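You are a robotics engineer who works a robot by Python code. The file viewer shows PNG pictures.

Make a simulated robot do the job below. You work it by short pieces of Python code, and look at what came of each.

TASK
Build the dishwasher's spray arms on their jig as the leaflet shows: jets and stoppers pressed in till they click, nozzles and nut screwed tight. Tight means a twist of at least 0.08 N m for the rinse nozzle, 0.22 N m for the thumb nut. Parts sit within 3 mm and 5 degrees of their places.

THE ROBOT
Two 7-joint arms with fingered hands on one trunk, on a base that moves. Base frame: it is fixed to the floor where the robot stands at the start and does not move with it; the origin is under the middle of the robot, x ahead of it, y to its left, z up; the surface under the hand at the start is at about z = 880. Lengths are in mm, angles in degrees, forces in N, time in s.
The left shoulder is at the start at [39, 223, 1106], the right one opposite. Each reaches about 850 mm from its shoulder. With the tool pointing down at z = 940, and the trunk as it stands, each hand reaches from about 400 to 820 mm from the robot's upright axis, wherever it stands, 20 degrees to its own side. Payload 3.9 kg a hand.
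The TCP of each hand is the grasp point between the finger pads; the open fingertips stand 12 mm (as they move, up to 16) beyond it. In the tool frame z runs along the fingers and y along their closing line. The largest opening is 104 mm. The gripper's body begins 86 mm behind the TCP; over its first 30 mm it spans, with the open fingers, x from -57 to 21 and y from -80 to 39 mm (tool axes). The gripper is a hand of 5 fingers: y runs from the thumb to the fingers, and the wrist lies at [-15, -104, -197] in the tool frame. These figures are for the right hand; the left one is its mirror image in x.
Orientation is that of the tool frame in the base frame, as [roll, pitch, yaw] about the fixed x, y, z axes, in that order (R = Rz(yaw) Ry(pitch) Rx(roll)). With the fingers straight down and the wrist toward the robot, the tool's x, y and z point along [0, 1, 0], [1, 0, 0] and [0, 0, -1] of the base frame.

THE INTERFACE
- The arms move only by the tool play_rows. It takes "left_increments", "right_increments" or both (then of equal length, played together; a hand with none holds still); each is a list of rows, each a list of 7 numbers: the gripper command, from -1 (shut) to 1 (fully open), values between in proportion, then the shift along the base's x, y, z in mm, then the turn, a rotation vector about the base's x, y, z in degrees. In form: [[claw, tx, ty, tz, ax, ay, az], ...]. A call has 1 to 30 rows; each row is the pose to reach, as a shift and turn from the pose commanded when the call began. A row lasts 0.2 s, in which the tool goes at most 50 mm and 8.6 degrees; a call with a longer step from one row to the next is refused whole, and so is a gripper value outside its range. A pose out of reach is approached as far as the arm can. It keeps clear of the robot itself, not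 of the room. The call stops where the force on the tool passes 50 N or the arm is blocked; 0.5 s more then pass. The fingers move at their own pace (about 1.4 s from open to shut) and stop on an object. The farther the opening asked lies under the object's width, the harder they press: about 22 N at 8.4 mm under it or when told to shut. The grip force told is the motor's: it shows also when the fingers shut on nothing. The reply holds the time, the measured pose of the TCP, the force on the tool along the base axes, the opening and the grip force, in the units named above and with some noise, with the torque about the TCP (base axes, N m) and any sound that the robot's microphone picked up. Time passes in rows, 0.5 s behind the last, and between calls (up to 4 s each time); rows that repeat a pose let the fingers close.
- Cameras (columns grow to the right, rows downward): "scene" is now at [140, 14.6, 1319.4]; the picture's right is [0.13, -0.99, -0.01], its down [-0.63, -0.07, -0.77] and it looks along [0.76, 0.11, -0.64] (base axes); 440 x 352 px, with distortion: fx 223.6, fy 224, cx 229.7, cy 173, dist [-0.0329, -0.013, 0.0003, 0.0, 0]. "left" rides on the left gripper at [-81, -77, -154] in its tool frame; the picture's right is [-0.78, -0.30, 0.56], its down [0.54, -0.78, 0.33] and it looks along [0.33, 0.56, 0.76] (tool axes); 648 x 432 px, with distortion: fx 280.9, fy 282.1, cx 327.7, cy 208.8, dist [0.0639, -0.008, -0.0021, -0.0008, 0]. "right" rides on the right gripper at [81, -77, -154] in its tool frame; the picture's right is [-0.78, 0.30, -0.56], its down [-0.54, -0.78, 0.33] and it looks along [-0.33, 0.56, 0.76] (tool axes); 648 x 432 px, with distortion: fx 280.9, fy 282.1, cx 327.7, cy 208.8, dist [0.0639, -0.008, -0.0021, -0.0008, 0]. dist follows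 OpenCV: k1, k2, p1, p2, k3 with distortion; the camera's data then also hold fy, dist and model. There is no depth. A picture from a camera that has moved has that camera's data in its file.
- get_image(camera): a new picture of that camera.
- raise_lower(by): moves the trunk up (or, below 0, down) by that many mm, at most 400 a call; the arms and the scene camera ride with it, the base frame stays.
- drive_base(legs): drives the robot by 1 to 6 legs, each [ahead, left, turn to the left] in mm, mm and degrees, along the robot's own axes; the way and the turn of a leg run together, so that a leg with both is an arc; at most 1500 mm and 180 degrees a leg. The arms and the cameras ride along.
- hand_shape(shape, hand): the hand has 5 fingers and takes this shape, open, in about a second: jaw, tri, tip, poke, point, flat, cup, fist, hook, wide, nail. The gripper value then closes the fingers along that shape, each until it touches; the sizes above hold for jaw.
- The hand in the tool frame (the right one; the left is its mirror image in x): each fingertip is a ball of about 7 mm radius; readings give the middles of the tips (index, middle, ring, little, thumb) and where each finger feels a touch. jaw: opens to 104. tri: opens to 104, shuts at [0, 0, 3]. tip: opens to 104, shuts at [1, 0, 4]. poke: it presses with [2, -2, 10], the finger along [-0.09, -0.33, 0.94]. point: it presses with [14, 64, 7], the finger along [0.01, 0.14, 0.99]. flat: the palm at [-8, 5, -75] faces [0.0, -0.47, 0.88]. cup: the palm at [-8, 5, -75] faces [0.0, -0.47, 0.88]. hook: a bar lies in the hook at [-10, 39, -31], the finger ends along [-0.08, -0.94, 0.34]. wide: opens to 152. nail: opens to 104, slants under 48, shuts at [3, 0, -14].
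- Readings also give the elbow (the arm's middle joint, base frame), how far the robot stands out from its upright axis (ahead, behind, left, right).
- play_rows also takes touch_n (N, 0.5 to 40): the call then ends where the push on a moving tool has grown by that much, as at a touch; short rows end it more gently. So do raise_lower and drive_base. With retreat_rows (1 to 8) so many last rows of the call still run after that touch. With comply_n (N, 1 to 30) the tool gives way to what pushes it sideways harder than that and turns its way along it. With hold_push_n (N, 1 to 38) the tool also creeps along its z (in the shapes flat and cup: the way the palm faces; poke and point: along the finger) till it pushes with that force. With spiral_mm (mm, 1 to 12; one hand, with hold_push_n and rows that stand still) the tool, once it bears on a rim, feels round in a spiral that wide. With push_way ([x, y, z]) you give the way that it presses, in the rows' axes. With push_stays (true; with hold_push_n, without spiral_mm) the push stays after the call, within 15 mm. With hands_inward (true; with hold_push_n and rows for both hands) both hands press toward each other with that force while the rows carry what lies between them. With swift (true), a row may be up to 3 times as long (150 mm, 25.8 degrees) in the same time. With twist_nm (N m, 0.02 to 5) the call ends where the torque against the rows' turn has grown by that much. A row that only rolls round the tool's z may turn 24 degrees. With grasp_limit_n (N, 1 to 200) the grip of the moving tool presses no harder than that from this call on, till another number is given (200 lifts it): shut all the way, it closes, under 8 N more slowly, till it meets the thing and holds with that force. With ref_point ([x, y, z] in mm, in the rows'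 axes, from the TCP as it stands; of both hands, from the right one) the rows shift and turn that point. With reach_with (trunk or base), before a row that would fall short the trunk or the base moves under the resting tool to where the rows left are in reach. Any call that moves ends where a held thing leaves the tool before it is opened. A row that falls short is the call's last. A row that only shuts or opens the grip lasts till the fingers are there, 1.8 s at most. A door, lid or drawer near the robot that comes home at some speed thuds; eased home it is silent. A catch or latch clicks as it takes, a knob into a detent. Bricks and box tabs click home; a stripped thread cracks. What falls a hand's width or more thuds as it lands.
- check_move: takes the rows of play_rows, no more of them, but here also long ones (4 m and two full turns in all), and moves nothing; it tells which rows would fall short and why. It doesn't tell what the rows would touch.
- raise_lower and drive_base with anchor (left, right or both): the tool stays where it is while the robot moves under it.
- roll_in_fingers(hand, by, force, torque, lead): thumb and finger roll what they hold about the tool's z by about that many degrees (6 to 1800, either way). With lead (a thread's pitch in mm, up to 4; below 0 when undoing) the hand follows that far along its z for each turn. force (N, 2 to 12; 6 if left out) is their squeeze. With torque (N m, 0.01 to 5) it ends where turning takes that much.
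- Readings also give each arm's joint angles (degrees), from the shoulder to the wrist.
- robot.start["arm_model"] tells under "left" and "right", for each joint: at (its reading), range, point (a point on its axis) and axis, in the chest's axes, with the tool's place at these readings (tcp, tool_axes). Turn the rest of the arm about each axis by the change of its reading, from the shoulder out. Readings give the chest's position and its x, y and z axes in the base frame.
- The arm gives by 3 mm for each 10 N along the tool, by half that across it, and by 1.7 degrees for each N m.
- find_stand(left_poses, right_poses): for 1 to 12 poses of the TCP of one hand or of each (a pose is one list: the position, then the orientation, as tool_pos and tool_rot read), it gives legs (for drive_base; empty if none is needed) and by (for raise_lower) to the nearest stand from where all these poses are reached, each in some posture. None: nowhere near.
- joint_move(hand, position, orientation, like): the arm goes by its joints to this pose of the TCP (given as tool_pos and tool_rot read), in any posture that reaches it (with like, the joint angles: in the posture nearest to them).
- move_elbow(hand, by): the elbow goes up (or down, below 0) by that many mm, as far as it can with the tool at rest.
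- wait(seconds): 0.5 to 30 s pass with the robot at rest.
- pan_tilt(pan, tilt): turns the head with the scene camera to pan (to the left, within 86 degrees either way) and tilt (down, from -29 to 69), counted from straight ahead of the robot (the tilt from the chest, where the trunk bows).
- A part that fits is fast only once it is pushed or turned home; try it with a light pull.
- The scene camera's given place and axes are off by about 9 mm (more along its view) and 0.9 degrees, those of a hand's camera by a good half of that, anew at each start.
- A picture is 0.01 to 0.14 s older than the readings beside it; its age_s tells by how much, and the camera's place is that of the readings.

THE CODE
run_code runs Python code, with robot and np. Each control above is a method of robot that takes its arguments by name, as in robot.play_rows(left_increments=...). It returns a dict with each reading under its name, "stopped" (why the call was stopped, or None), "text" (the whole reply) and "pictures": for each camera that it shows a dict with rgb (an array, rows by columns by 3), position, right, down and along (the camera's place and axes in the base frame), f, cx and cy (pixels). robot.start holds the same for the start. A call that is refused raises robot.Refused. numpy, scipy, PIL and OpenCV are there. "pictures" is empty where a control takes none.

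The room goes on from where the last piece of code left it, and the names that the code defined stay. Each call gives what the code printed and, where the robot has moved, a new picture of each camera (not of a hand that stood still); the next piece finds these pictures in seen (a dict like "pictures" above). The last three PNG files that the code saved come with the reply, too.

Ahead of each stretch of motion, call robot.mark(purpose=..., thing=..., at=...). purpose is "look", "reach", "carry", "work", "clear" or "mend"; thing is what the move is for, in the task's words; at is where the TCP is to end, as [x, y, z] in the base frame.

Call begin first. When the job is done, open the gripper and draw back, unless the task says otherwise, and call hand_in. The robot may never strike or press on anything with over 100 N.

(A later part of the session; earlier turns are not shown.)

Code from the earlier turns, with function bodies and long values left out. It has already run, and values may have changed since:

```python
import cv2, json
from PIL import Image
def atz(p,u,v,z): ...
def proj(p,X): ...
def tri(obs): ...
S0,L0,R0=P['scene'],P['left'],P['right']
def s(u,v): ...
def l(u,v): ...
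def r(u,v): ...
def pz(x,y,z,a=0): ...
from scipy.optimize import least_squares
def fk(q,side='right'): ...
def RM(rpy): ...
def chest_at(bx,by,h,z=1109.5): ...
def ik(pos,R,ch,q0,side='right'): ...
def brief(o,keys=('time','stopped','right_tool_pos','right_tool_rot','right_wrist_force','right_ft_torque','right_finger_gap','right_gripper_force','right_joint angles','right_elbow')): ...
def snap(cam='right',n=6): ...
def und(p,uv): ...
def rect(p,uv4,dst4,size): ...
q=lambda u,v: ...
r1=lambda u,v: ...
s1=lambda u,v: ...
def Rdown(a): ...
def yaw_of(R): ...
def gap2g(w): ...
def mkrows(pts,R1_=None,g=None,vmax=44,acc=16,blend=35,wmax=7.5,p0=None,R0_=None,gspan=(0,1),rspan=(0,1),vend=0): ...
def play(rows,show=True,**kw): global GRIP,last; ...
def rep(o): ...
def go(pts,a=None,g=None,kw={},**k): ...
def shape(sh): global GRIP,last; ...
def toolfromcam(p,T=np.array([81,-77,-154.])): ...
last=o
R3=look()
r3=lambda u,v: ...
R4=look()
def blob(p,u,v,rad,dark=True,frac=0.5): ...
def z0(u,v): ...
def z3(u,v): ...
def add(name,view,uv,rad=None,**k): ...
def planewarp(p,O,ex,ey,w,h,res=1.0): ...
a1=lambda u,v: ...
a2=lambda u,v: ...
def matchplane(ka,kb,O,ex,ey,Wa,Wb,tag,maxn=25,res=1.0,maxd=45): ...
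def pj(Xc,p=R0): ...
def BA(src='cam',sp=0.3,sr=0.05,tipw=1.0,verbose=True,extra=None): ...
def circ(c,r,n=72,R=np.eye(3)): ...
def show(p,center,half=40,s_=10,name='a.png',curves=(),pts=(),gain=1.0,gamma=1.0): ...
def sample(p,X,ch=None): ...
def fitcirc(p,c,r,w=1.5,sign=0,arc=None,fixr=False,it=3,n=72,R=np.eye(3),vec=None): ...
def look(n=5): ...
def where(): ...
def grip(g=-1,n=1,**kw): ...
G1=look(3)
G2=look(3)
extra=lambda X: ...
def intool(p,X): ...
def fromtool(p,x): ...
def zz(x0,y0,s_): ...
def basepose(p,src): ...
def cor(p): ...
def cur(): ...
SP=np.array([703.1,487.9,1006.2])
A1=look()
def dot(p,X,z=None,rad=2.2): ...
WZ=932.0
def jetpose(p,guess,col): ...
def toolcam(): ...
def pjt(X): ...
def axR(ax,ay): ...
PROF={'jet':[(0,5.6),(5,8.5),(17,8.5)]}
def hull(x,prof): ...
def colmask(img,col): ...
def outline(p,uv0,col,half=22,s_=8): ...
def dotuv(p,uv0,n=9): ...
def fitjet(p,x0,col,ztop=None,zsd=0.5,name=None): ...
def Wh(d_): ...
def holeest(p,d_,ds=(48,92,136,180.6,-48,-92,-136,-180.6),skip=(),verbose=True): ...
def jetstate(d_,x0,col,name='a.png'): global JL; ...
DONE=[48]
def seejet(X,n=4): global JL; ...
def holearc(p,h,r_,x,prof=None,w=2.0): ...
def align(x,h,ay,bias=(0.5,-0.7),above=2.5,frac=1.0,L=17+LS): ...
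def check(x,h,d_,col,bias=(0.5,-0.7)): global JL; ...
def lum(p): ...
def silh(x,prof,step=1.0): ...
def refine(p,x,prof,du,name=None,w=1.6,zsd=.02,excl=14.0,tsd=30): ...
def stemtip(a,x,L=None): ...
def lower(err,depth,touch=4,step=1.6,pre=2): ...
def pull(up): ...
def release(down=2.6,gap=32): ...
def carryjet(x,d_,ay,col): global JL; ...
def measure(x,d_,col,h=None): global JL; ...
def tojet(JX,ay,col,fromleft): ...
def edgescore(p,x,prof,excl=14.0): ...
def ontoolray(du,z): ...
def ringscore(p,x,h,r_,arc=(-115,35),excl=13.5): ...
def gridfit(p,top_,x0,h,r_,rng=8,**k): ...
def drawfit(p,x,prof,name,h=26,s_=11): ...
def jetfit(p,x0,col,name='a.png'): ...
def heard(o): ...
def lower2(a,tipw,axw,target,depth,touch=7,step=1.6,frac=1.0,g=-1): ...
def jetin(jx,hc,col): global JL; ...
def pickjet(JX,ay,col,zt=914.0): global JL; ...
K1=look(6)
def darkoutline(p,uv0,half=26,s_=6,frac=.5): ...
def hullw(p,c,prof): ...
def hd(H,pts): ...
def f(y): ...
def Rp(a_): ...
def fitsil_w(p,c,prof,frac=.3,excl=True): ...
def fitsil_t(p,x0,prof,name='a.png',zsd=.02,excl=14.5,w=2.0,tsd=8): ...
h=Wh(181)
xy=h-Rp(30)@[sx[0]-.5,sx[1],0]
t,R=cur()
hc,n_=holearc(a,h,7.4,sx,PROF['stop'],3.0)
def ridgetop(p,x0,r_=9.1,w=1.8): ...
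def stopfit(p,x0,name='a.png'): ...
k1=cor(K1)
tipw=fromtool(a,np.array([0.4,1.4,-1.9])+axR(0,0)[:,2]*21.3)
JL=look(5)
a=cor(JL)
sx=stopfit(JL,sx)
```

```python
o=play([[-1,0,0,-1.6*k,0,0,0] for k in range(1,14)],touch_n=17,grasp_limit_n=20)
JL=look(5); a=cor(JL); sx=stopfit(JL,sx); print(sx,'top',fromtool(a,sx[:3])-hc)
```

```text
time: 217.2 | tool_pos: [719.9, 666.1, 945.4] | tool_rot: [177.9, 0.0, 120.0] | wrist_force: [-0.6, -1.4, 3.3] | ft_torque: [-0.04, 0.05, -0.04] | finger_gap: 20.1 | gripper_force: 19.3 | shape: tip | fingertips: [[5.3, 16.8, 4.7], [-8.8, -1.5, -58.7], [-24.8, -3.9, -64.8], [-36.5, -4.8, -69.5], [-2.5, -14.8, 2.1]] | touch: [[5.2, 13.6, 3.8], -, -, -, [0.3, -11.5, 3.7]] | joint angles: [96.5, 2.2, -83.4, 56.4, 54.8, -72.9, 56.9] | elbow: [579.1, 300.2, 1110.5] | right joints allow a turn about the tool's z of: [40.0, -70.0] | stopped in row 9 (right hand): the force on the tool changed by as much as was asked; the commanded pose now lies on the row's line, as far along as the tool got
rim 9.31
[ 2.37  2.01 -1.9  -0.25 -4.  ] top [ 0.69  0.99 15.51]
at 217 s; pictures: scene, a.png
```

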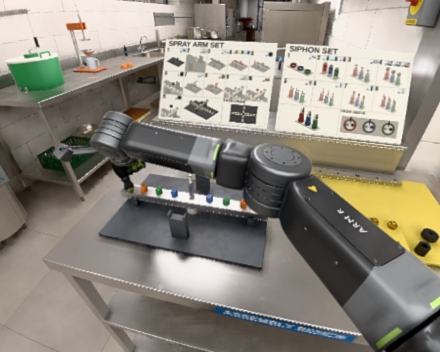

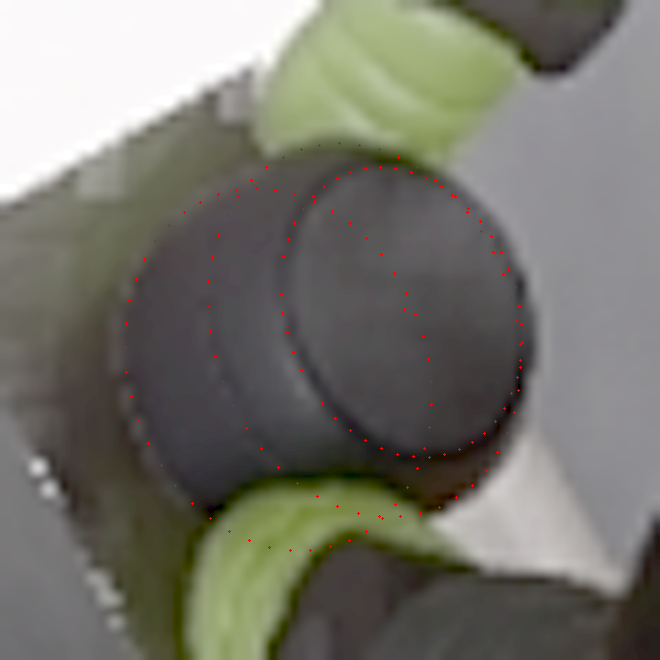

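```python
t,R=cur(); tg=hc+[0,0,15.7+11.5+4]-Rp(30)@[0.8,-0.8,0]; d=tg-t
play([[gap2g(28),0,0,1,0,0,0],[gap2g(32),0,0,2,0,0,0],[gap2g(32),d[0]*.3,d[1]*.3,9,0,0,0],[gap2g(28),*d,0,0,0],[gap2g(14),*d,0,0,0],[-1,*d,0,0,0],[-1,*d,0,0,0]],grasp_limit_n=8); where()
JL=look(5); a=cor(JL); x_=stopfit(JL,np.r_[intool(a,hc+[0,0,15.5]),0,-2]); print(x_,fromtool(a,x_[:3])-hc)
```

```text
time: 220.6 | tool_pos: [720.2, 668.9, 960.6] | tool_rot: [177.7, 0.0, 120.1] | wrist_force: [-0.3, -0.1, 0.9] | mean force: [-0.21, -0.02, 0.3] | ft_torque: [0.0, -0.01, 0.02] | finger_gap: 0.0 | gripper_force: 6.4 | shape: tip | fingertips: [[2.1, 2.9, 4.2], [-9.7, -4.1, -50.1], [-24.9, -7.6, -57.1], [-35.7, -7.2, -64.6], [0.1, -7.4, 4.0]] | joint angles: [97.7, 1.4, -82.4, 55.1, 55.4, -73.8, 55.7] | elbow: [575.4, 299.5, 1114.7] | right joints allow a turn about the tool's z of: [40.0, -70.0]
TCP(cam) [720.45 668.94 961.01] [177.72  -0.01 120.02]
rim 8.83
[-1.51 -2.05 13.48  7.    2.5 ] [-0.28 -1.37 15.46]
at 221 s; pictures: scene, right, a.png
```

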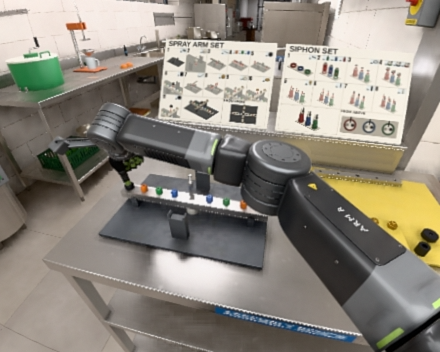

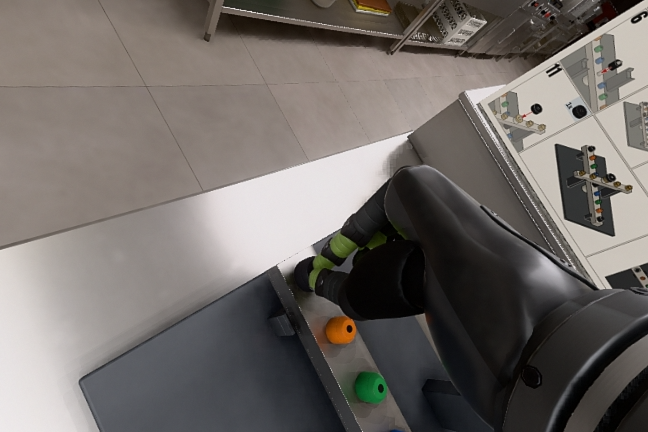

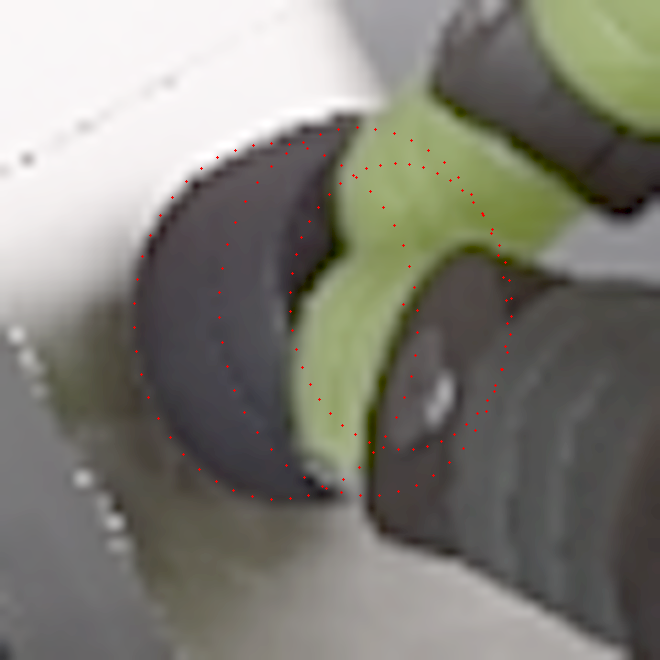

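```python
d=a['TR']@np.array([-0.8,0.3,0])
o=play([[-1,d[0],d[1],-1.7*k,0,0,0] for k in range(1,16)],touch_n=26); where()
```

```text
time: 223.8 | tool_pos: [720.3, 667.9, 959.9] | tool_rot: [177.5, -0.2, 120.0] | wrist_force: [-1.6, 0.5, 3.2] | ft_torque: [-0.01, 0.05, 0.0] | finger_gap: 0.0 | gripper_force: 5.0 | shape: tip | fingertips: [[3.5, 1.9, 3.9], [-9.1, -3.4, -54.0], [-24.9, -5.9, -61.8], [-36.6, -7.2, -66.9], [0.1, -7.9, 4.2]] | joint angles: [97.2, 1.6, -81.8, 55.6, 54.5, -73.8, 55.9] | elbow: [575.5, 301.6, 1114.2] | right joints allow a turn about the tool's z of: [40.0, -70.0] | heard: snap | stopped in row 14 (right hand): the force on the tool changed by as much as was asked; the commanded pose now lies on the row's line, as far along as the tool got
TCP(cam) [720.01 668.17 959.75] [177.47  -0.24 119.97]
at 224 s; pictures: scene
```

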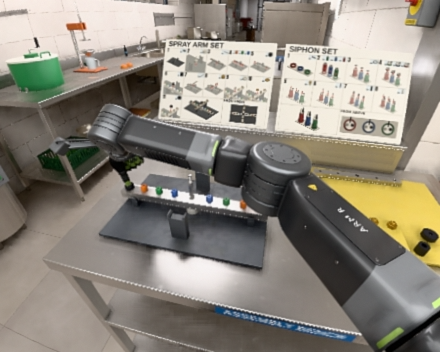

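```python
DONE.append(180.6)
t,R=cur(); S_=np.array([860.1,199.6,909.0])
robot.mark(purpose='reach',thing='stopper',at=[860,200,907])
go([[t[0],t[1],1050],[790,420,1045],[S_[0],S_[1],990],[S_[0],S_[1],930]],Rp(10),g=gap2g(37),blend=[50,100,40],rspan=(.15,.85),gspan=(.1,.5)); where()
K2=look(6); a=cor(K2); c,b_,e=fitsil_w(a,S_,PROF['stop']); print(c,b_,e)
if e<.35 and np.linalg.norm(c-S_)<4:
    tg=c-Rdown(10)@[0.9,0,0]; tg[2]=905.8
    go(tg,Rp(10),g=gap2g(35),vmax=11,acc=7); JL=look(4); a=cor(JL); K3=JL
    s_pre=stopfit(JL,np.r_[intool(a,c),3,-4]); print(s_pre,a['T'])
```

```text
time: 230.4 | tool_pos: [861.5, 199.3, 927.5] | tool_rot: [178.5, 0.1, 100.2] | wrist_force: [0.0, -0.2, -0.1] | ft_torque: [-0.01, 0.0, 0.02] | finger_gap: 35.2 | gripper_force: 0.1 | shape: tip | fingertips: [[0.1, 25.3, 3.4], [-8.5, -3.7, -47.3], [-24.9, -6.3, -54.9], [-35.7, -7.7, -62.2], [-0.5, -26.8, 3.2]] | joint angles: [87.1, 69.0, -75.4, 93.4, 60.0, -68.8, 46.7] | elbow: [560.2, -64.9, 1090.9] | right joints allow a turn about the tool's z of: [130.0, -110.0]
TCP(cam) [860.89 199.46 927.61] [178.49   0.1  100.17]
[858.69 199.   909.  ] 0.29 0.1
time: 231.3 | tool_pos: [859.1, 198.5, 906.0] | tool_rot: [177.9, 0.0, 100.1] | wrist_force: [-0.4, 0.0, 0.4] | ft_torque: [-0.02, -0.01, 0.01] | finger_gap: 34.9 | gripper_force: 0.0 | shape: tip | fingertips: [[0.1, 25.3, 3.4], [-8.5, -3.7, -47.3], [-24.9, -6.3, -54.9], [-35.7, -7.7, -62.2], [0.2, -26.2, 2.2]] | joint angles: [86.2, 69.7, -78.6, 94.2, 58.3, -65.2, 49.2] | elbow: [557.0, -64.2, 1087.4] | right joints allow a turn about the tool's z of: [130.0, -110.0]
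rim 9.21
[ 0.54 -0.51 -3.31  2.75 -3.5 ] [860.02 198.57 905.73]
at 231 s; pictures: scene, right, a.png
```

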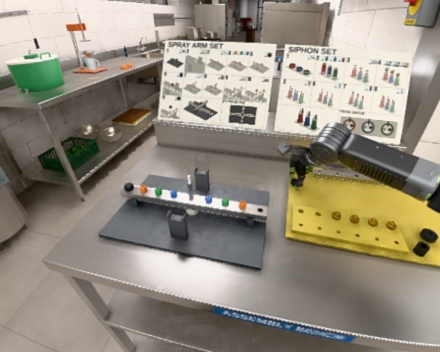

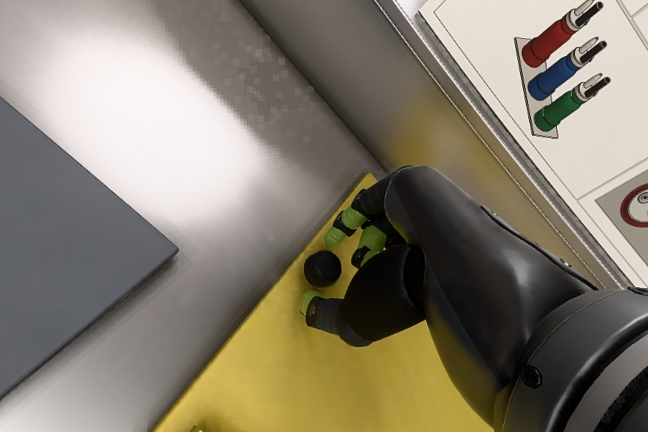

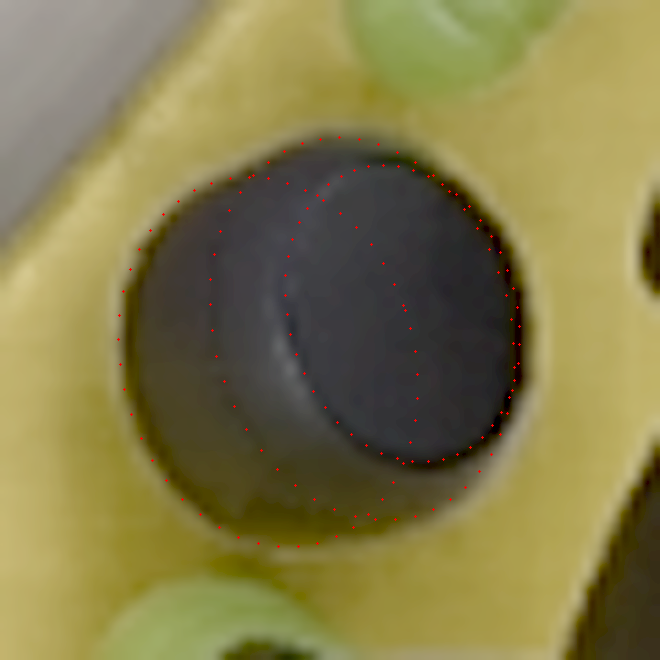

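```python
o=play([[gap2g(28),0,0,0,0,0,0],[gap2g(22),0,0,0,0,0,0]]+[[-1,0,0,0,0,0,0]]*3,grasp_limit_n=11)
JL=look(4); sx=stopfit(JL,s_pre,'b.png'); print(sx)
if o['stopped'] is None and o['right_finger_gap']>18:
    robot.mark(purpose='carry',thing='stopper',at=[689,307,944])
    h=Wh(-181)+[-0.5,-0.8,0]; xy=h-Rp(15)@[sx[0],sx[1],0]; t,R=cur()
    go([[t[0],t[1],992],[xy[0],xy[1],992],[xy[0],xy[1],WZ+11+20]],Rp(15),blend=[55,25])
    JL=look(6); a=cor(JL); sx=stopfit(JL,sx); print(sx)
    print(dot(a,Wh(-136)+[0,0,17])-Wh(-136),dot(a,Wh(-92)+[0,0,17])-Wh(-92))
    hc,n_=holearc(a,h,7.4,sx,PROF['stop'],3.0); print(hc,n_,Wh(-181))
    show(a,(312,272),44,10,'c.png',[circ(hc if hc is not None else h,7.4,48)],gamma=.6);
```

```text
time: 233.0 | tool_pos: [859.2, 198.9, 906.3] | tool_rot: [177.9, 0.0, 100.1] | wrist_force: [-0.3, 0.0, -0.1] | mean force: [0.06, -0.01, 0.03] | ft_torque: [-0.03, -0.01, -0.01] | finger_gap: 25.4 | gripper_force: 10.8 | shape: tip | fingertips: [[0.6, 17.5, 2.5], [-8.6, -3.3, -57.9], [-25.1, -6.0, -64.4], [-35.9, -5.5, -69.9], [0.5, -18.7, 2.5]] | touch: [[0.0, 12.0, 3.1], -, -, -, [0.9, -13.0, 1.5]] | joint angles: [86.2, 69.7, -78.5, 94.2, 58.3, -65.2, 49.2] | elbow: [557.0, -64.2, 1087.4] | right joints allow a turn about the tool's z of: [130.0, -110.0]
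rim 9.1
[ 0.05  0.64 -3.31  4.   -4.75]
time: 235.4 | tool_pos: [687.1, 307.8, 962.0] | tool_rot: [178.2, 0.0, 105.0] | wrist_force: [0.3, 0.3, -0.4] | ft_torque: [-0.03, 0.0, -0.01] | finger_gap: 24.5 | gripper_force: 10.8 | shape: tip | fingertips: [[0.6, 17.5, 2.5], [-9.3, -1.1, -58.8], [-25.3, -4.0, -66.2], [-36.8, -6.4, -71.2], [0.5, -18.7, 2.5]] | touch: [[0.2, 12.2, 3.7], -, -, -, [1.0, -13.1, 2.3]] | joint angles: [93.8, 63.0, -76.7, 126.2, 58.2, -90.3, 74.6] | elbow: [579.9, -36.6, 1100.8] | right joints allow a turn about the tool's z of: [120.0, -230.0]
rim 9.25
[ 0.53  0.66 -3.31  1.5  -1.75]
[-0.42  0.84 17.  ] [-0.28  0.95 17.  ]
[688.25 308.4  932.  ] 37 [689.1  307.52 932.  ]
at 235 s; pictures: scene, right, b.png, a.png, c.png
```

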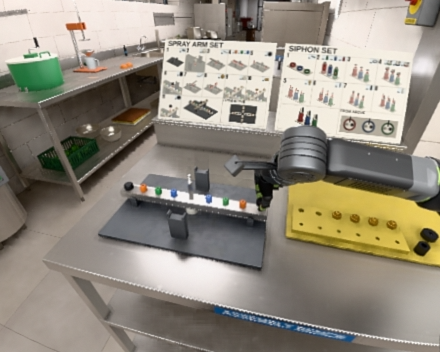

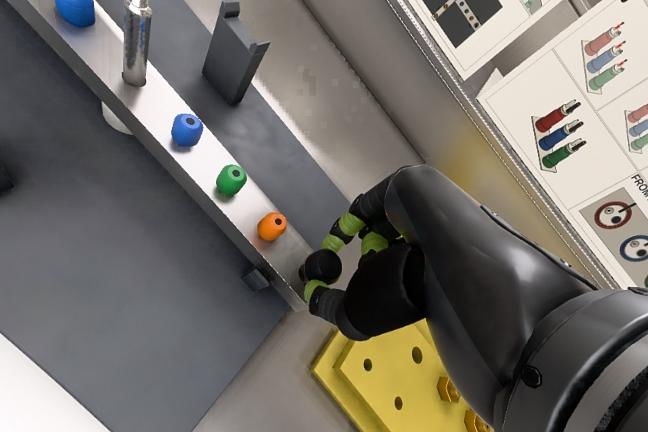

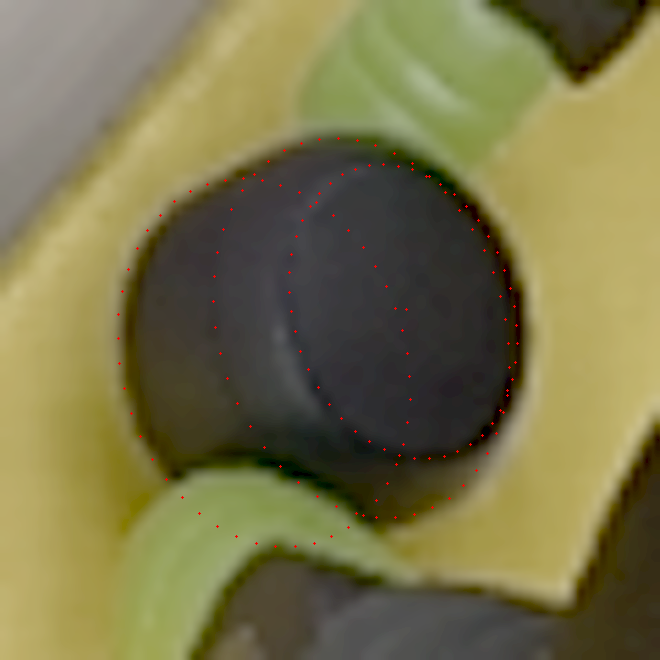

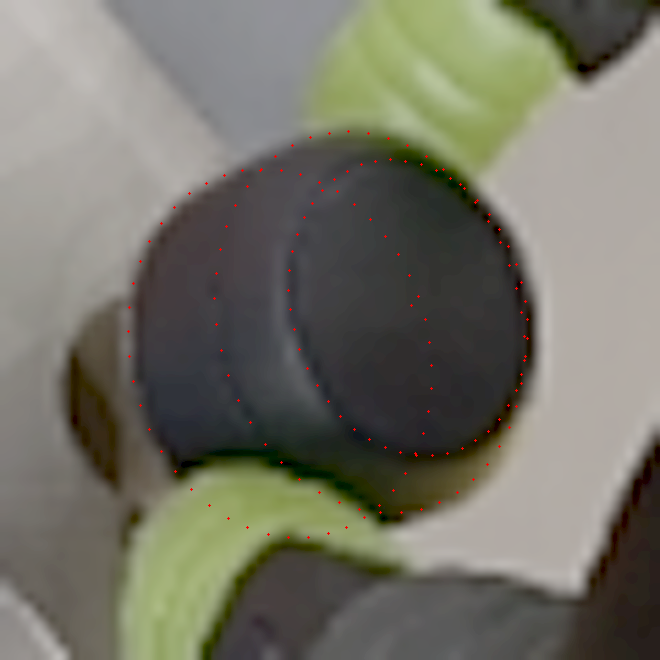

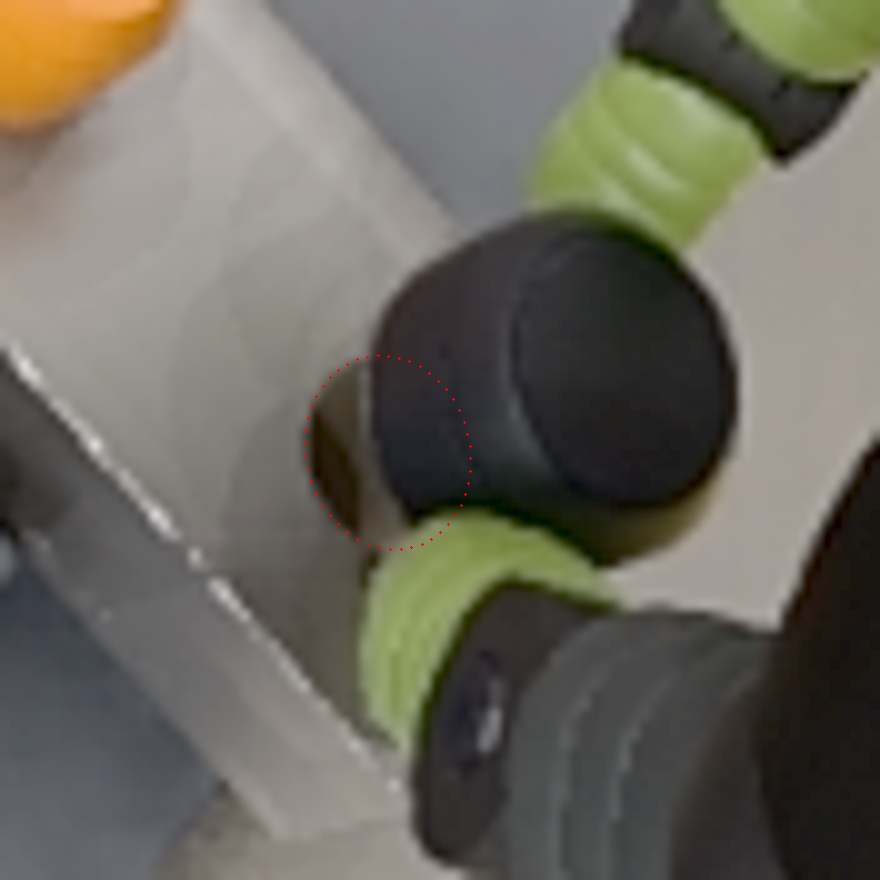

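```python
robot.mark(purpose='work',thing='stopper',at=[688.4,308.4,944])
hc=np.array([688.4,308.4,932]); tipw=fromtool(a,np.array([0.5,0.65,-3.3])+axR(-0.7,-1.2)[:,2]*21.3); print(tipw-hc)
o=lower2(a,tipw,np.array([0,0,-1.]),hc,7+6,touch=7)
JL=look(5); a=cor(JL); sx=stopfit(JL,sx); top_=fromtool(a,sx[:3])-hc; print(sx,'top',top_)
if top_[2]<18.3 and not heard(o):
    t,R=cur(); tg=hc+[0,0,15.7+12+3]-Rp(15)@[0.8,-1.8,0]; d=tg-t
    play([[gap2g(30),0,0,0.5,0,0,0],[gap2g(32),d[0]*.3,d[1]*.3,7,0,0,0],[gap2g(30),*d,0,0,0],[gap2g(14),*d,0,0,0],[-1,*d,0,0,0],[-1,*d,0,0,0]],grasp_limit_n=8); where()
    JL=look(3); show(cor(JL),(315,270),36,10,'b.png',[circ(hc+[0,0,15.5],9.2,36),circ(hc+[0,0,1.2],12,36)],gamma=.5)
```

```text
[-0.58 -0.31 11.42]
time: 238.2 | tool_pos: [686.2, 306.6, 945.8] | tool_rot: [178.3, 0.0, 105.1] | wrist_force: [0.9, -0.1, 2.1] | ft_torque: [-0.03, 0.03, -0.02] | finger_gap: 24.4 | gripper_force: 10.7 | shape: tip | fingertips: [[0.6, 17.5, 2.5], [-9.3, -1.1, -58.8], [-25.3, -4.0, -66.2], [-36.8, -6.4, -71.2], [0.5, -18.7, 2.5]] | touch: [[0.0, 12.5, 3.4], -, -, -, [-0.1, -13.7, 3.8]] | joint angles: [91.5, 63.4, -77.4, 126.6, 55.8, -88.7, 75.2] | elbow: [575.7, -35.7, 1094.7] | right joints allow a turn about the tool's z of: [100.0, -230.0] | stopped in row 12 (right hand): the force on the tool changed by as much as was asked; the commanded pose now lies on the row's line, as far along as the tool got
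rim 9.09
[ 0.37  0.75 -3.31  2.25 -3.25] top [-0.97 -0.73 16.87]
time: 242.7 | tool_pos: [691.2, 306.7, 962.0] | tool_rot: [178.2, 0.0, 105.1] | wrist_force: [-1.6, -1.3, 1.5] | mean force: [-0.4, -0.13, 0.21] | ft_torque: [-0.01, 0.02, 0.02] | finger_gap: 0.1 | gripper_force: 4.9 | shape: tip | fingertips: [[3.0, 4.3, 4.1], [-8.0, -3.0, -54.3], [-23.8, -6.5, -62.2], [-36.9, -5.6, -67.1], [0.0, -5.7, 4.7]] | joint angles: [93.1, 63.2, -75.9, 125.5, 58.1, -90.0, 73.6] | elbow: [577.4, -35.8, 1103.0] | right joints allow a turn about the tool's z of: [120.0, -230.0]
TCP(cam) [690.77 306.92 962.27] [178.14  -0.   105.12]
at 243 s; pictures: scene, right, a.png, b.png
```

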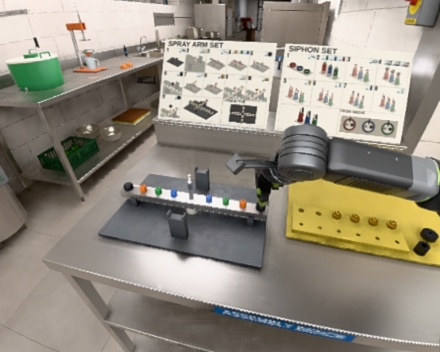

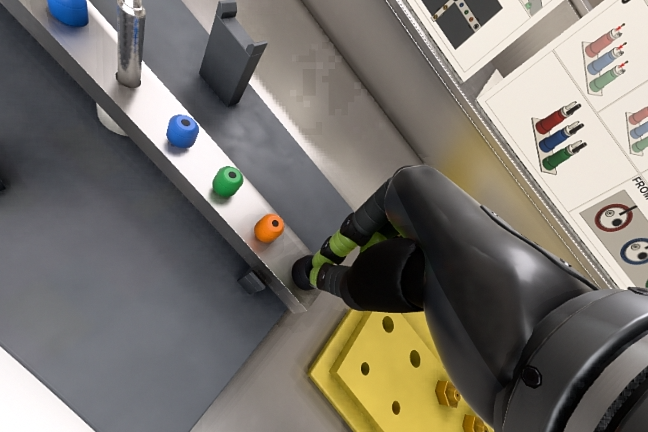

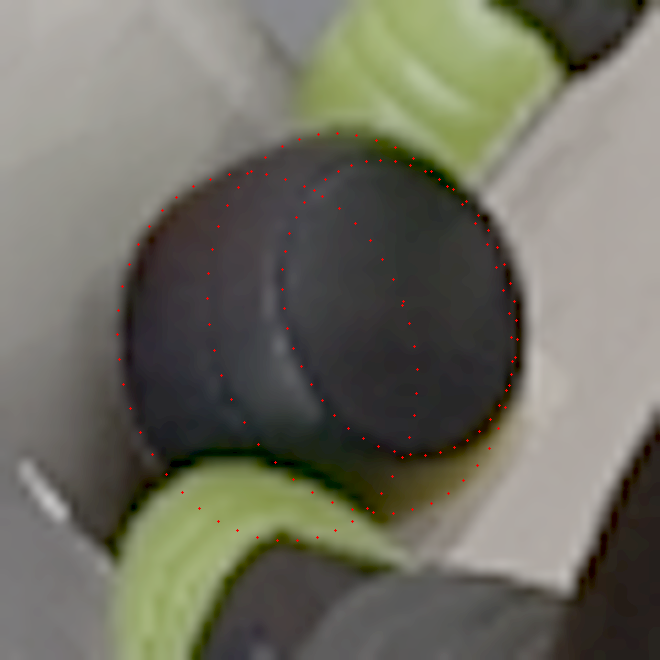

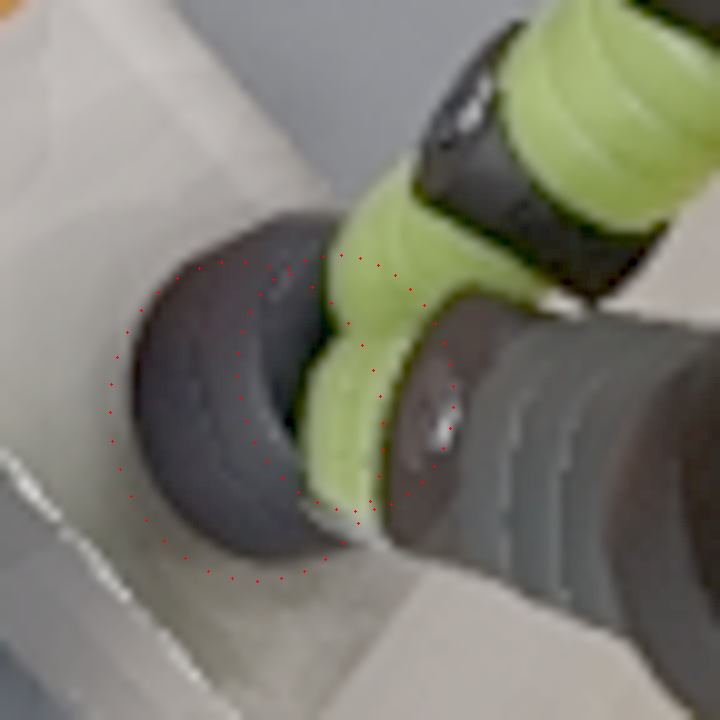

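```python
a=cor(JL); off=dot(a,Wh(-136)+[0,0,17])-Wh(-136); print(off, intool(a,Wh(-181)+[off[0],off[1],16]))
e=intool(a,Wh(-181)+[off[0],off[1],16]); d=a['TR']@np.array([e[0]-1.3,e[1]+1.5,0]); print(d)
o=play([[-1,d[0]*min(1,k/2),d[1]*min(1,k/2),-1.7*k+1.2,0,0,0] for k in range(1,18)],touch_n=26); where()
```

```text
[ 0.84  0.72 17.  ] [ 1.5  -0.91 14.24]
[0.52 0.35 0.02]
time: 247.8 | tool_pos: [691.6, 308.1, 960.7] | tool_rot: [178.0, 0.0, 105.1] | wrist_force: [-2.0, -1.0, 3.9] | ft_torque: [-0.03, 0.11, -0.01] | finger_gap: 0.1 | gripper_force: 5.0 | shape: tip | fingertips: [[3.4, 2.2, 4.0], [-8.2, -3.0, -55.3], [-23.8, -6.5, -62.2], [-36.9, -5.6, -67.1], [-0.6, -8.0, 3.5]] | joint angles: [92.4, 63.0, -75.4, 125.5, 57.7, -90.0, 73.8] | elbow: [579.9, -33.4, 1101.1] | right joints allow a turn about the tool's z of: [120.0, -230.0] | heard: snap | stopped in row 12 (right hand): the force on the tool changed by as much as was asked; the commanded pose now lies on the row's line, as far along as the tool got
TCP(cam) [691.32 308.01 960.35] [177.96  -0.11 105.07]
at 248 s; pictures: scene
```

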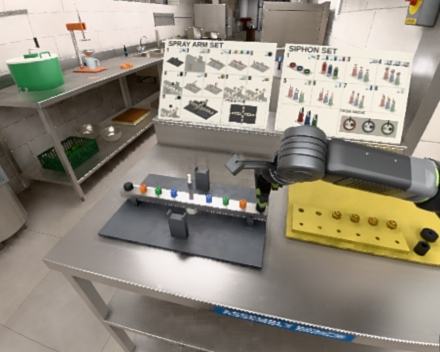

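```python
DONE.append(-180.6)
r0c=cor(R0)
for z in (915,919,923): print(z,atz(r0c,*z0(716,803),z))
print('spacer base',atz(r0c,*z0(694,818),889))
for z in (899,903): print('bush',atz(r0c,*z0(884,914),z),'nut',atz(r0c,*z0(806,783),z))
C_=atz(r0c,*z0(716,803),918); t,R=cur()
robot.mark(purpose='reach',thing='black spacer',at=[float(C_[0]),float(C_[1]),915])
rows=mkrows([[t[0],t[1],1000],[C_[0],C_[1],995],[C_[0],C_[1],945]],Rp(-35),gap2g(42),blend=[25,35],rspan=(.1,.85),gspan=(.05,.5))
print(robot.check_move(right_increments=rows)['text'])
show(r0c,C_,45,10,'a.png',[circ(C_,13,36),circ(C_-[0,0,29],13,36)],gamma=.5);
```

```text
915 [639.53 -72.14 915.  ]
919 [636.9  -70.76 919.  ]
923 [634.26 -69.39 923.  ]
spacer base [642.21 -73.67 889.  ]
bush [ 650.38 -186.57  899.  ] nut [ 691.44 -118.82  899.  ]
bush [ 647.74 -184.21  903.  ] nut [ 688.44 -117.07  903.  ]
every row is in reach
right fingertips at the last pose, as now bent (base frame): [[641.0, -70.0, 940.0], [629.0, -75.0, 998.0], [617.0, -87.0, 1005.0], [610.0, -97.0, 1010.0], [631.0, -68.0, 939.0]]
at 250 s; pictures: scene, a.png
```

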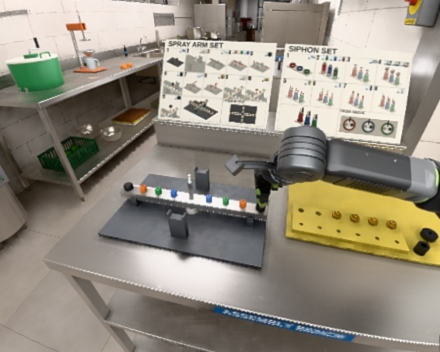

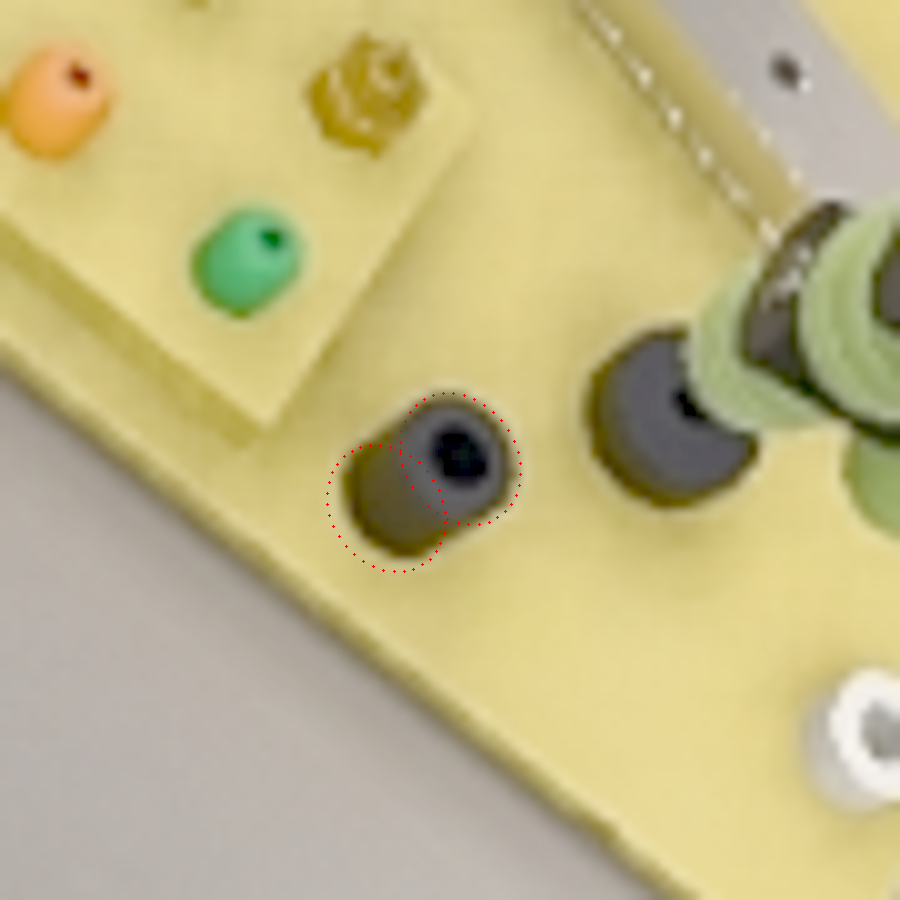

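```python
C_=np.array([640.4,-72.6,913.5])
robot.mark(purpose='reach',thing='black spacer',at=[640.4,-72.6,909])
go([[t[0],t[1],1000],[C_[0],C_[1],990],[C_[0],C_[1],938]],Rp(-35),g=gap2g(40),blend=[25,35],rspan=(.1,.85),gspan=(.05,.5)); where()
P1=look(6); a=cor(P1)
c,ri,e=fitcirc(a,C_,6.5,3,sign=1); print(c,ri,e)
print(tri([(a,*proj(a,c)[0]),(r0c,*z0(716,803))]))
show(a,c,40,11,'a.png',[circ(c,12,36),circ(c,ri,36),circ(c-[0,0,24.5],12,36)],gamma=.5);
```

```text
time: 253.8 | tool_pos: [640.7, -74.5, 937.4] | tool_rot: [178.4, 0.0, 54.8] | wrist_force: [-0.1, -0.5, 0.9] | ft_torque: [0.0, -0.02, -0.06] | finger_gap: 39.2 | gripper_force: 0.0 | shape: tip | fingertips: [[-0.3, 26.7, 4.3], [-8.9, -4.0, -47.5], [-24.9, -7.3, -54.1], [-36.6, -7.4, -61.6], [0.5, -27.9, 2.6]] | joint angles: [96.1, 122.6, -84.0, 132.3, 56.8, -84.1, 74.7] | elbow: [300.1, -198.1, 1104.8] | right joints allow a turn about the tool's z of: [100.0, -170.0]
TCP(cam) [640.63 -74.53 937.36] [178.32   0.01  54.9 ]
[640.47 -72.27 913.5 ] 6.53 0.075
(array([640.56, -72.59, 913.27]), [0.16, 0.16])
at 254 s; pictures: scene, right, a.png
```

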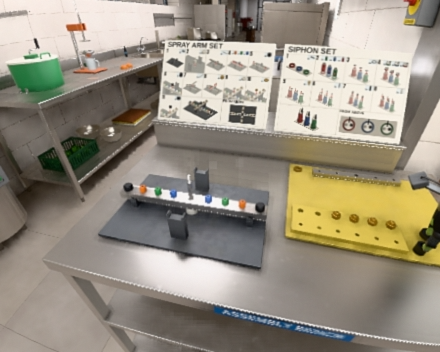

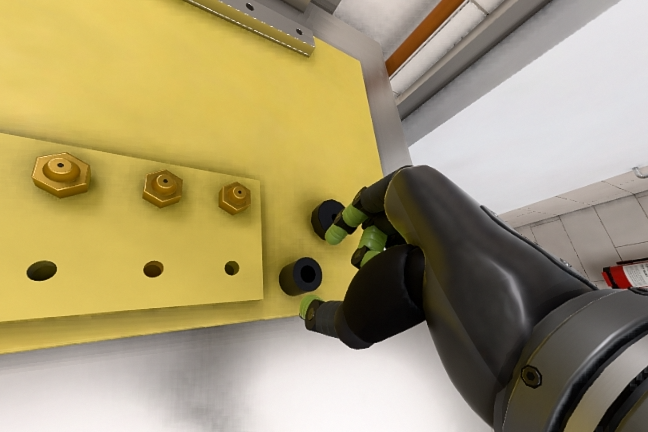

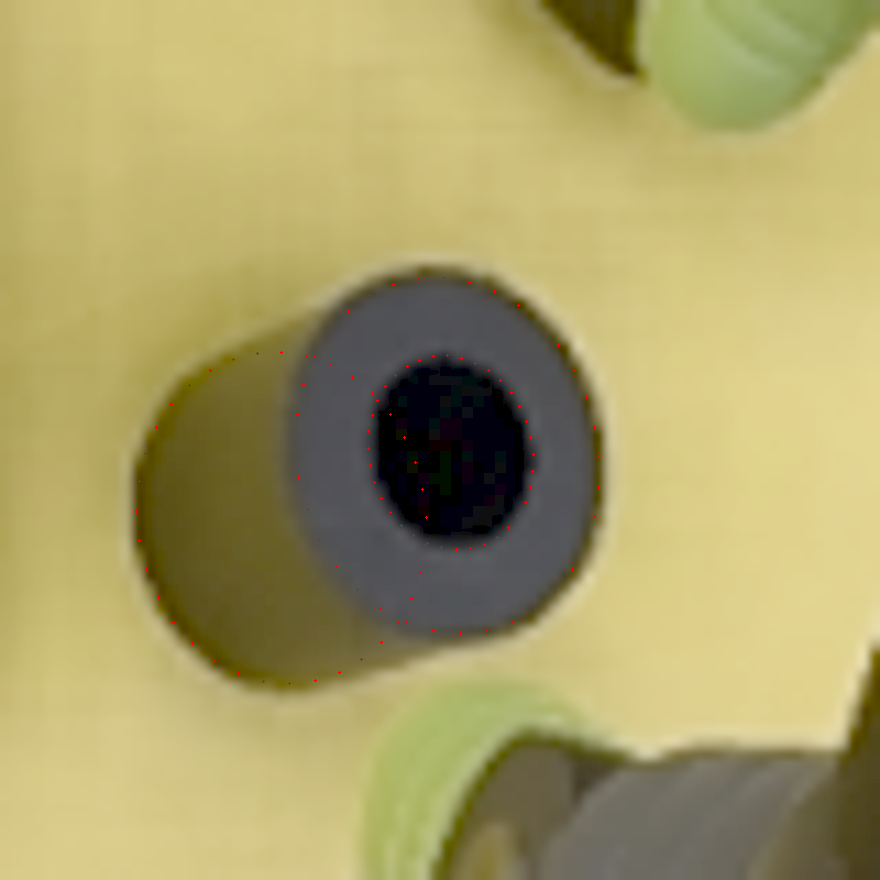

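```python
def pickring(c,ay,ri,zt,gap,force,sign=1):
    global JL
    tg=c-Rp(ay)@np.array([0.7,0,0]); tg[2]=zt
    go(tg,Rp(ay),g=gap2g(gap),vmax=12,acc=7,kw=dict(show=False)); JL=look(3); a=cor(JL)
    c2,r2,e=fitcirc(a,c,ri,2.5,sign=sign); e_=intool(a,c2); print('ring',c2,r2,e,e_,a['T'],last.get('right_touch'))
    if abs(r2-ri)>.4 or e>.2: print('NOT THERE'); return None
    d=a['TR']@np.array([e_[0]-0.4,e_[1]+0.2,0])*0.8; d[2]=float(np.clip((zt-a['T'][2])*.8,-2.5,1))
    if last.get('right_touch'): d[2]=1.0
    o=play([[gap2g(gap-7),*d,0,0,0],[gap2g(gap-14),*d,0,0,0]]+[[-1,*d,0,0,0]]*3,grasp_limit_n=force)
    JL=look(3); a=cor(JL); c2,r2,e=fitcirc(a,c2,ri,2.5,sign=sign); x=intool(a,c2); print('in hand',x,r2,e)
    return x if o['stopped'] is None else None
def sptip(a,z=1006.0):
    c,r_,e=fitcirc(a,[SP[0],SP[1],z],3.2,1.5,fixr=True); return c,e
SP=np.array([704.0,488.0,1006.0])
px=pickring(np.r_[c[:2],913.3],-35,6.5,910,38,11)
if px is not None:
    robot.mark(purpose='carry',thing='black spacer',at=[704,488,970])
    t,R=cur(); tg=SP+[0,0,21+18]-Rp(15)@np.array([14,0,0])
    go([[t[0],t[1],1050],[tg[0],tg[1]-40,1052],tg],Rp(15),blend=[100,30],rspan=(.15,.9)); where()
    P2=look(6); a=cor(P2); c,ri,e=fitcirc(a,fromtool(a,px),6.5,2.5,sign=1); px=intool(a,c); print(px,ri,e)
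    print([ (dot(a,Wh(k)+[0,0,17])-Wh(k))[:2] for k in (48,92,136)])
    show(a,(305,272),48,10,'a.png',[circ(c,12.5,36),circ(c-[0,0,24],12.5,36),circ(SP,3.3,24)],gamma=.6)
```

```text
ring [641.4  -72.29 913.3 ] 6.58 0.056 [ 0.66  1.16 -4.23] [640.19 -72.26 909.03] None
time: 256.7 | tool_pos: [640.1, -73.0, 910.3] | tool_rot: [177.8, 0.3, 54.9] | wrist_force: [0.0, 0.3, 0.2] | mean force: [-0.01, 0.17, -0.25] | ft_torque: [-0.05, -0.06, -0.01] | finger_gap: 24.6 | gripper_force: 10.4 | shape: tip | fingertips: [[1.2, 16.5, 2.8], [-8.9, -4.1, -55.8], [-25.5, -6.5, -62.5], [-35.5, -7.1, -67.3], [0.2, -16.9, 2.7]] | touch: [[0.8, 13.1, 3.0], -, -, -, [0.7, -11.9, 2.1]] | joint angles: [94.5, 122.6, -89.4, 133.0, 51.9, -80.2, 78.6] | elbow: [297.5, -197.6, 1109.2] | right joints allow a turn about the tool's z of: [100.0, -190.0]
in hand [-0.11  0.29 -3.54] 6.61 0.074
time: 261.5 | tool_pos: [708.8, 474.6, 1043.9] | tool_rot: [177.8, 0.1, 104.8] | wrist_force: [0.2, -0.1, 0.0] | ft_torque: [0.01, -0.02, -0.01] | finger_gap: 24.3 | gripper_force: 11.1 | shape: tip | fingertips: [[1.2, 16.5, 2.8], [-8.5, -1.7, -59.7], [-24.2, -5.1, -65.2], [-37.3, -5.7, -69.3], [0.2, -16.9, 2.7]] | touch: [[0.9, 13.4, 2.8], -, -, -, [0.2, -10.9, 2.1]] | joint angles: [103.3, 30.4, -75.5, 96.0, 59.4, -98.9, 73.3] | elbow: [621.5, 145.5, 1143.3] | right joints allow a turn about the tool's z of: [100.0, -140.0]
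TCP(cam) [ 708.73  474.72 1044.21] [177.83   0.1  104.76]
[-0.11  0.54 -3.53] 6.58 0.075
[array([-0.34, -0.07]), array([-0.51, -0.04]), array([-0.74,  0.01])]
at 262 s; pictures: scene, right, a.png
```

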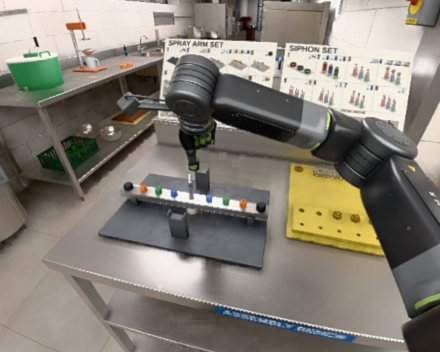

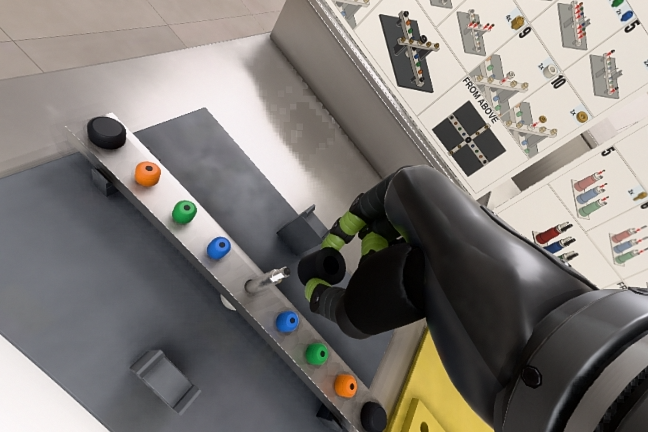

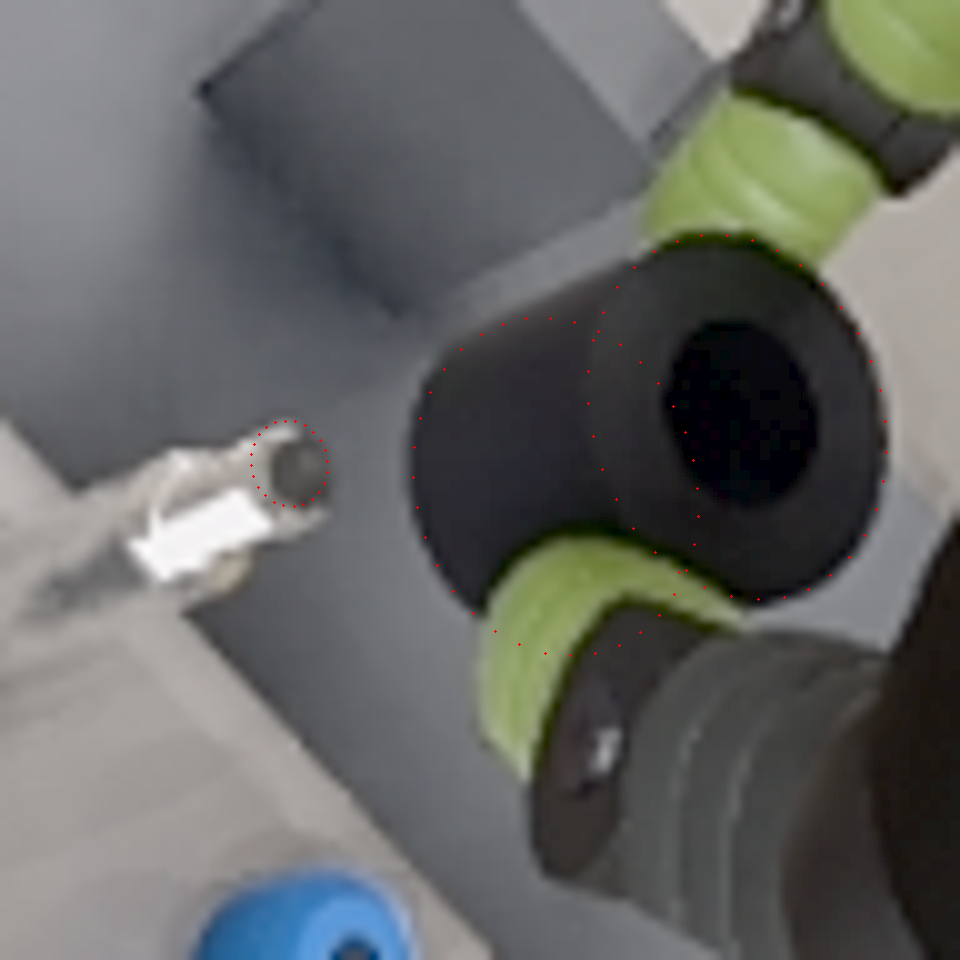

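```python
u,v=proj(a,(SP))[0]; sp_=atz(a,u+0.8,v+0.8,1006); print(sp_)
def thread(sp_,cbot,zend_rel,touch=4,g=-1):
    d=sp_-cbot; rows=[]
    for f in (0.3,0.7,1.0): rows.append([g,d[0]*f,d[1]*f,-f*max(0,-d[2]-8),0,0,0])
    z=rows[-1][3]
    while z>zend_rel: z=max(z-5,zend_rel); rows.append([g,d[0],d[1],z,0,0,0])
    return play([[float(v) for v in r_] for r_ in rows],touch_n=touch)
o=thread(sp_,c-[0,0,24],968-a['T'][2]); where()
```

```text
[ 703.98  487.1  1006.  ]
time: 265.8 | tool_pos: [702.1, 487.3, 968.9] | tool_rot: [178.0, 0.1, 104.7] | wrist_force: [1.4, -2.5, -0.3] | ft_torque: [0.06, 0.0, 0.0] | finger_gap: 24.3 | gripper_force: 11.0 | shape: tip | fingertips: [[1.2, 16.5, 2.8], [-8.5, -1.7, -59.7], [-24.9, -3.4, -64.8], [-37.3, -5.7, -69.3], [1.1, -17.3, 1.9]] | touch: [[1.2, 13.0, 3.2], [-6.0, 3.1, -39.3], -, -, [0.7, -10.4, 2.1]] | joint angles: [96.5, 30.2, -79.9, 99.3, 53.2, -94.2, 79.1] | elbow: [623.0, 149.1, 1110.0] | right joints allow a turn about the tool's z of: [120.0, -160.0]
TCP(cam) [702.5  487.43 968.77] [178.     0.08 104.67]
at 266 s; pictures: scene, right
```

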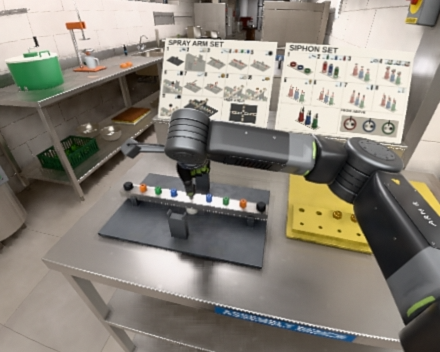

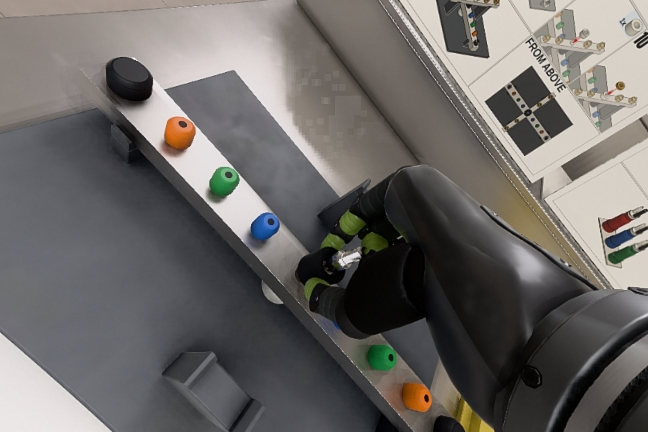

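```python
robot.mark(purpose='clear',thing='black spacer',at=[702,487,1035])
play([[gap2g(27),0,0,3,0,0,0],[gap2g(33),0,0,7,0,0,0],[gap2g(38),0,0,14,0,0,0],[gap2g(42),0,0,30,0,0,0],[gap2g(46),0,0,52,0,0,0],[gap2g(50),0,-2,70,0,0,0],[gap2g(50),0,-6,80,0,0,0]]); where()
P3=look(6); a=cor(P3)
r4c,g1c,g2c,a1c=cor(R4),cor(G1),cor(G2),cor(A1)
print('ledge foot',tri([(r4c,246,177),(g1c,265,165),(g2c,263,116)]))
print('ledge lip',tri([(r4c,301,114),(g1c,361,60),(g2c,332,18)]))
print('foot line',atz(a1c,300,96,885),atz(a1c,385,158,885),atz(cor(R3),200,96,885))
c,ro,e=fitcirc(a,[SP[0],SP[1],956],12.5,2.0); print(c,ro,e)
show(a,(270,280),60,8,'a.png',[circ([704,487.5,956],12.5,36),circ([704,487.5,932],12.5,36)],gamma=.6);
```

```text
time: 267.7 | tool_pos: [702.0, 481.8, 1050.4] | tool_rot: [177.9, 0.1, 104.7] | wrist_force: [-0.5, 0.5, 1.2] | ft_torque: [-0.02, -0.01, 0.01] | finger_gap: 50.6 | gripper_force: 0.0 | shape: tip | fingertips: [[-0.4, 32.1, 3.6], [-8.8, -4.5, -46.9], [-25.5, -7.0, -56.0], [-36.2, -8.6, -62.1], [-0.4, -33.2, 3.5]] | joint angles: [103.2, 29.0, -75.2, 95.7, 59.2, -99.7, 74.0] | elbow: [616.2, 152.6, 1150.7] | right joints allow a turn about the tool's z of: [100.0, -140.0]
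TCP(cam) [ 701.75  482.45 1049.85] [177.97   0.08 104.72]
ledge foot (array([ 989.77, -166.56,  879.71]), [3.37, 5.53, 2.19])
ledge lip (array([ 988.2 , -170.44,  990.13]), [0.37, 1.16, 1.0])
foot line [1004.36  -16.56  885.  ] [ 970.21 -141.78  885.  ] [1001.58  200.06  885.  ]
[704.24 487.61 956.  ] 12.99 0.101
at 268 s; pictures: scene, right, a.png
```

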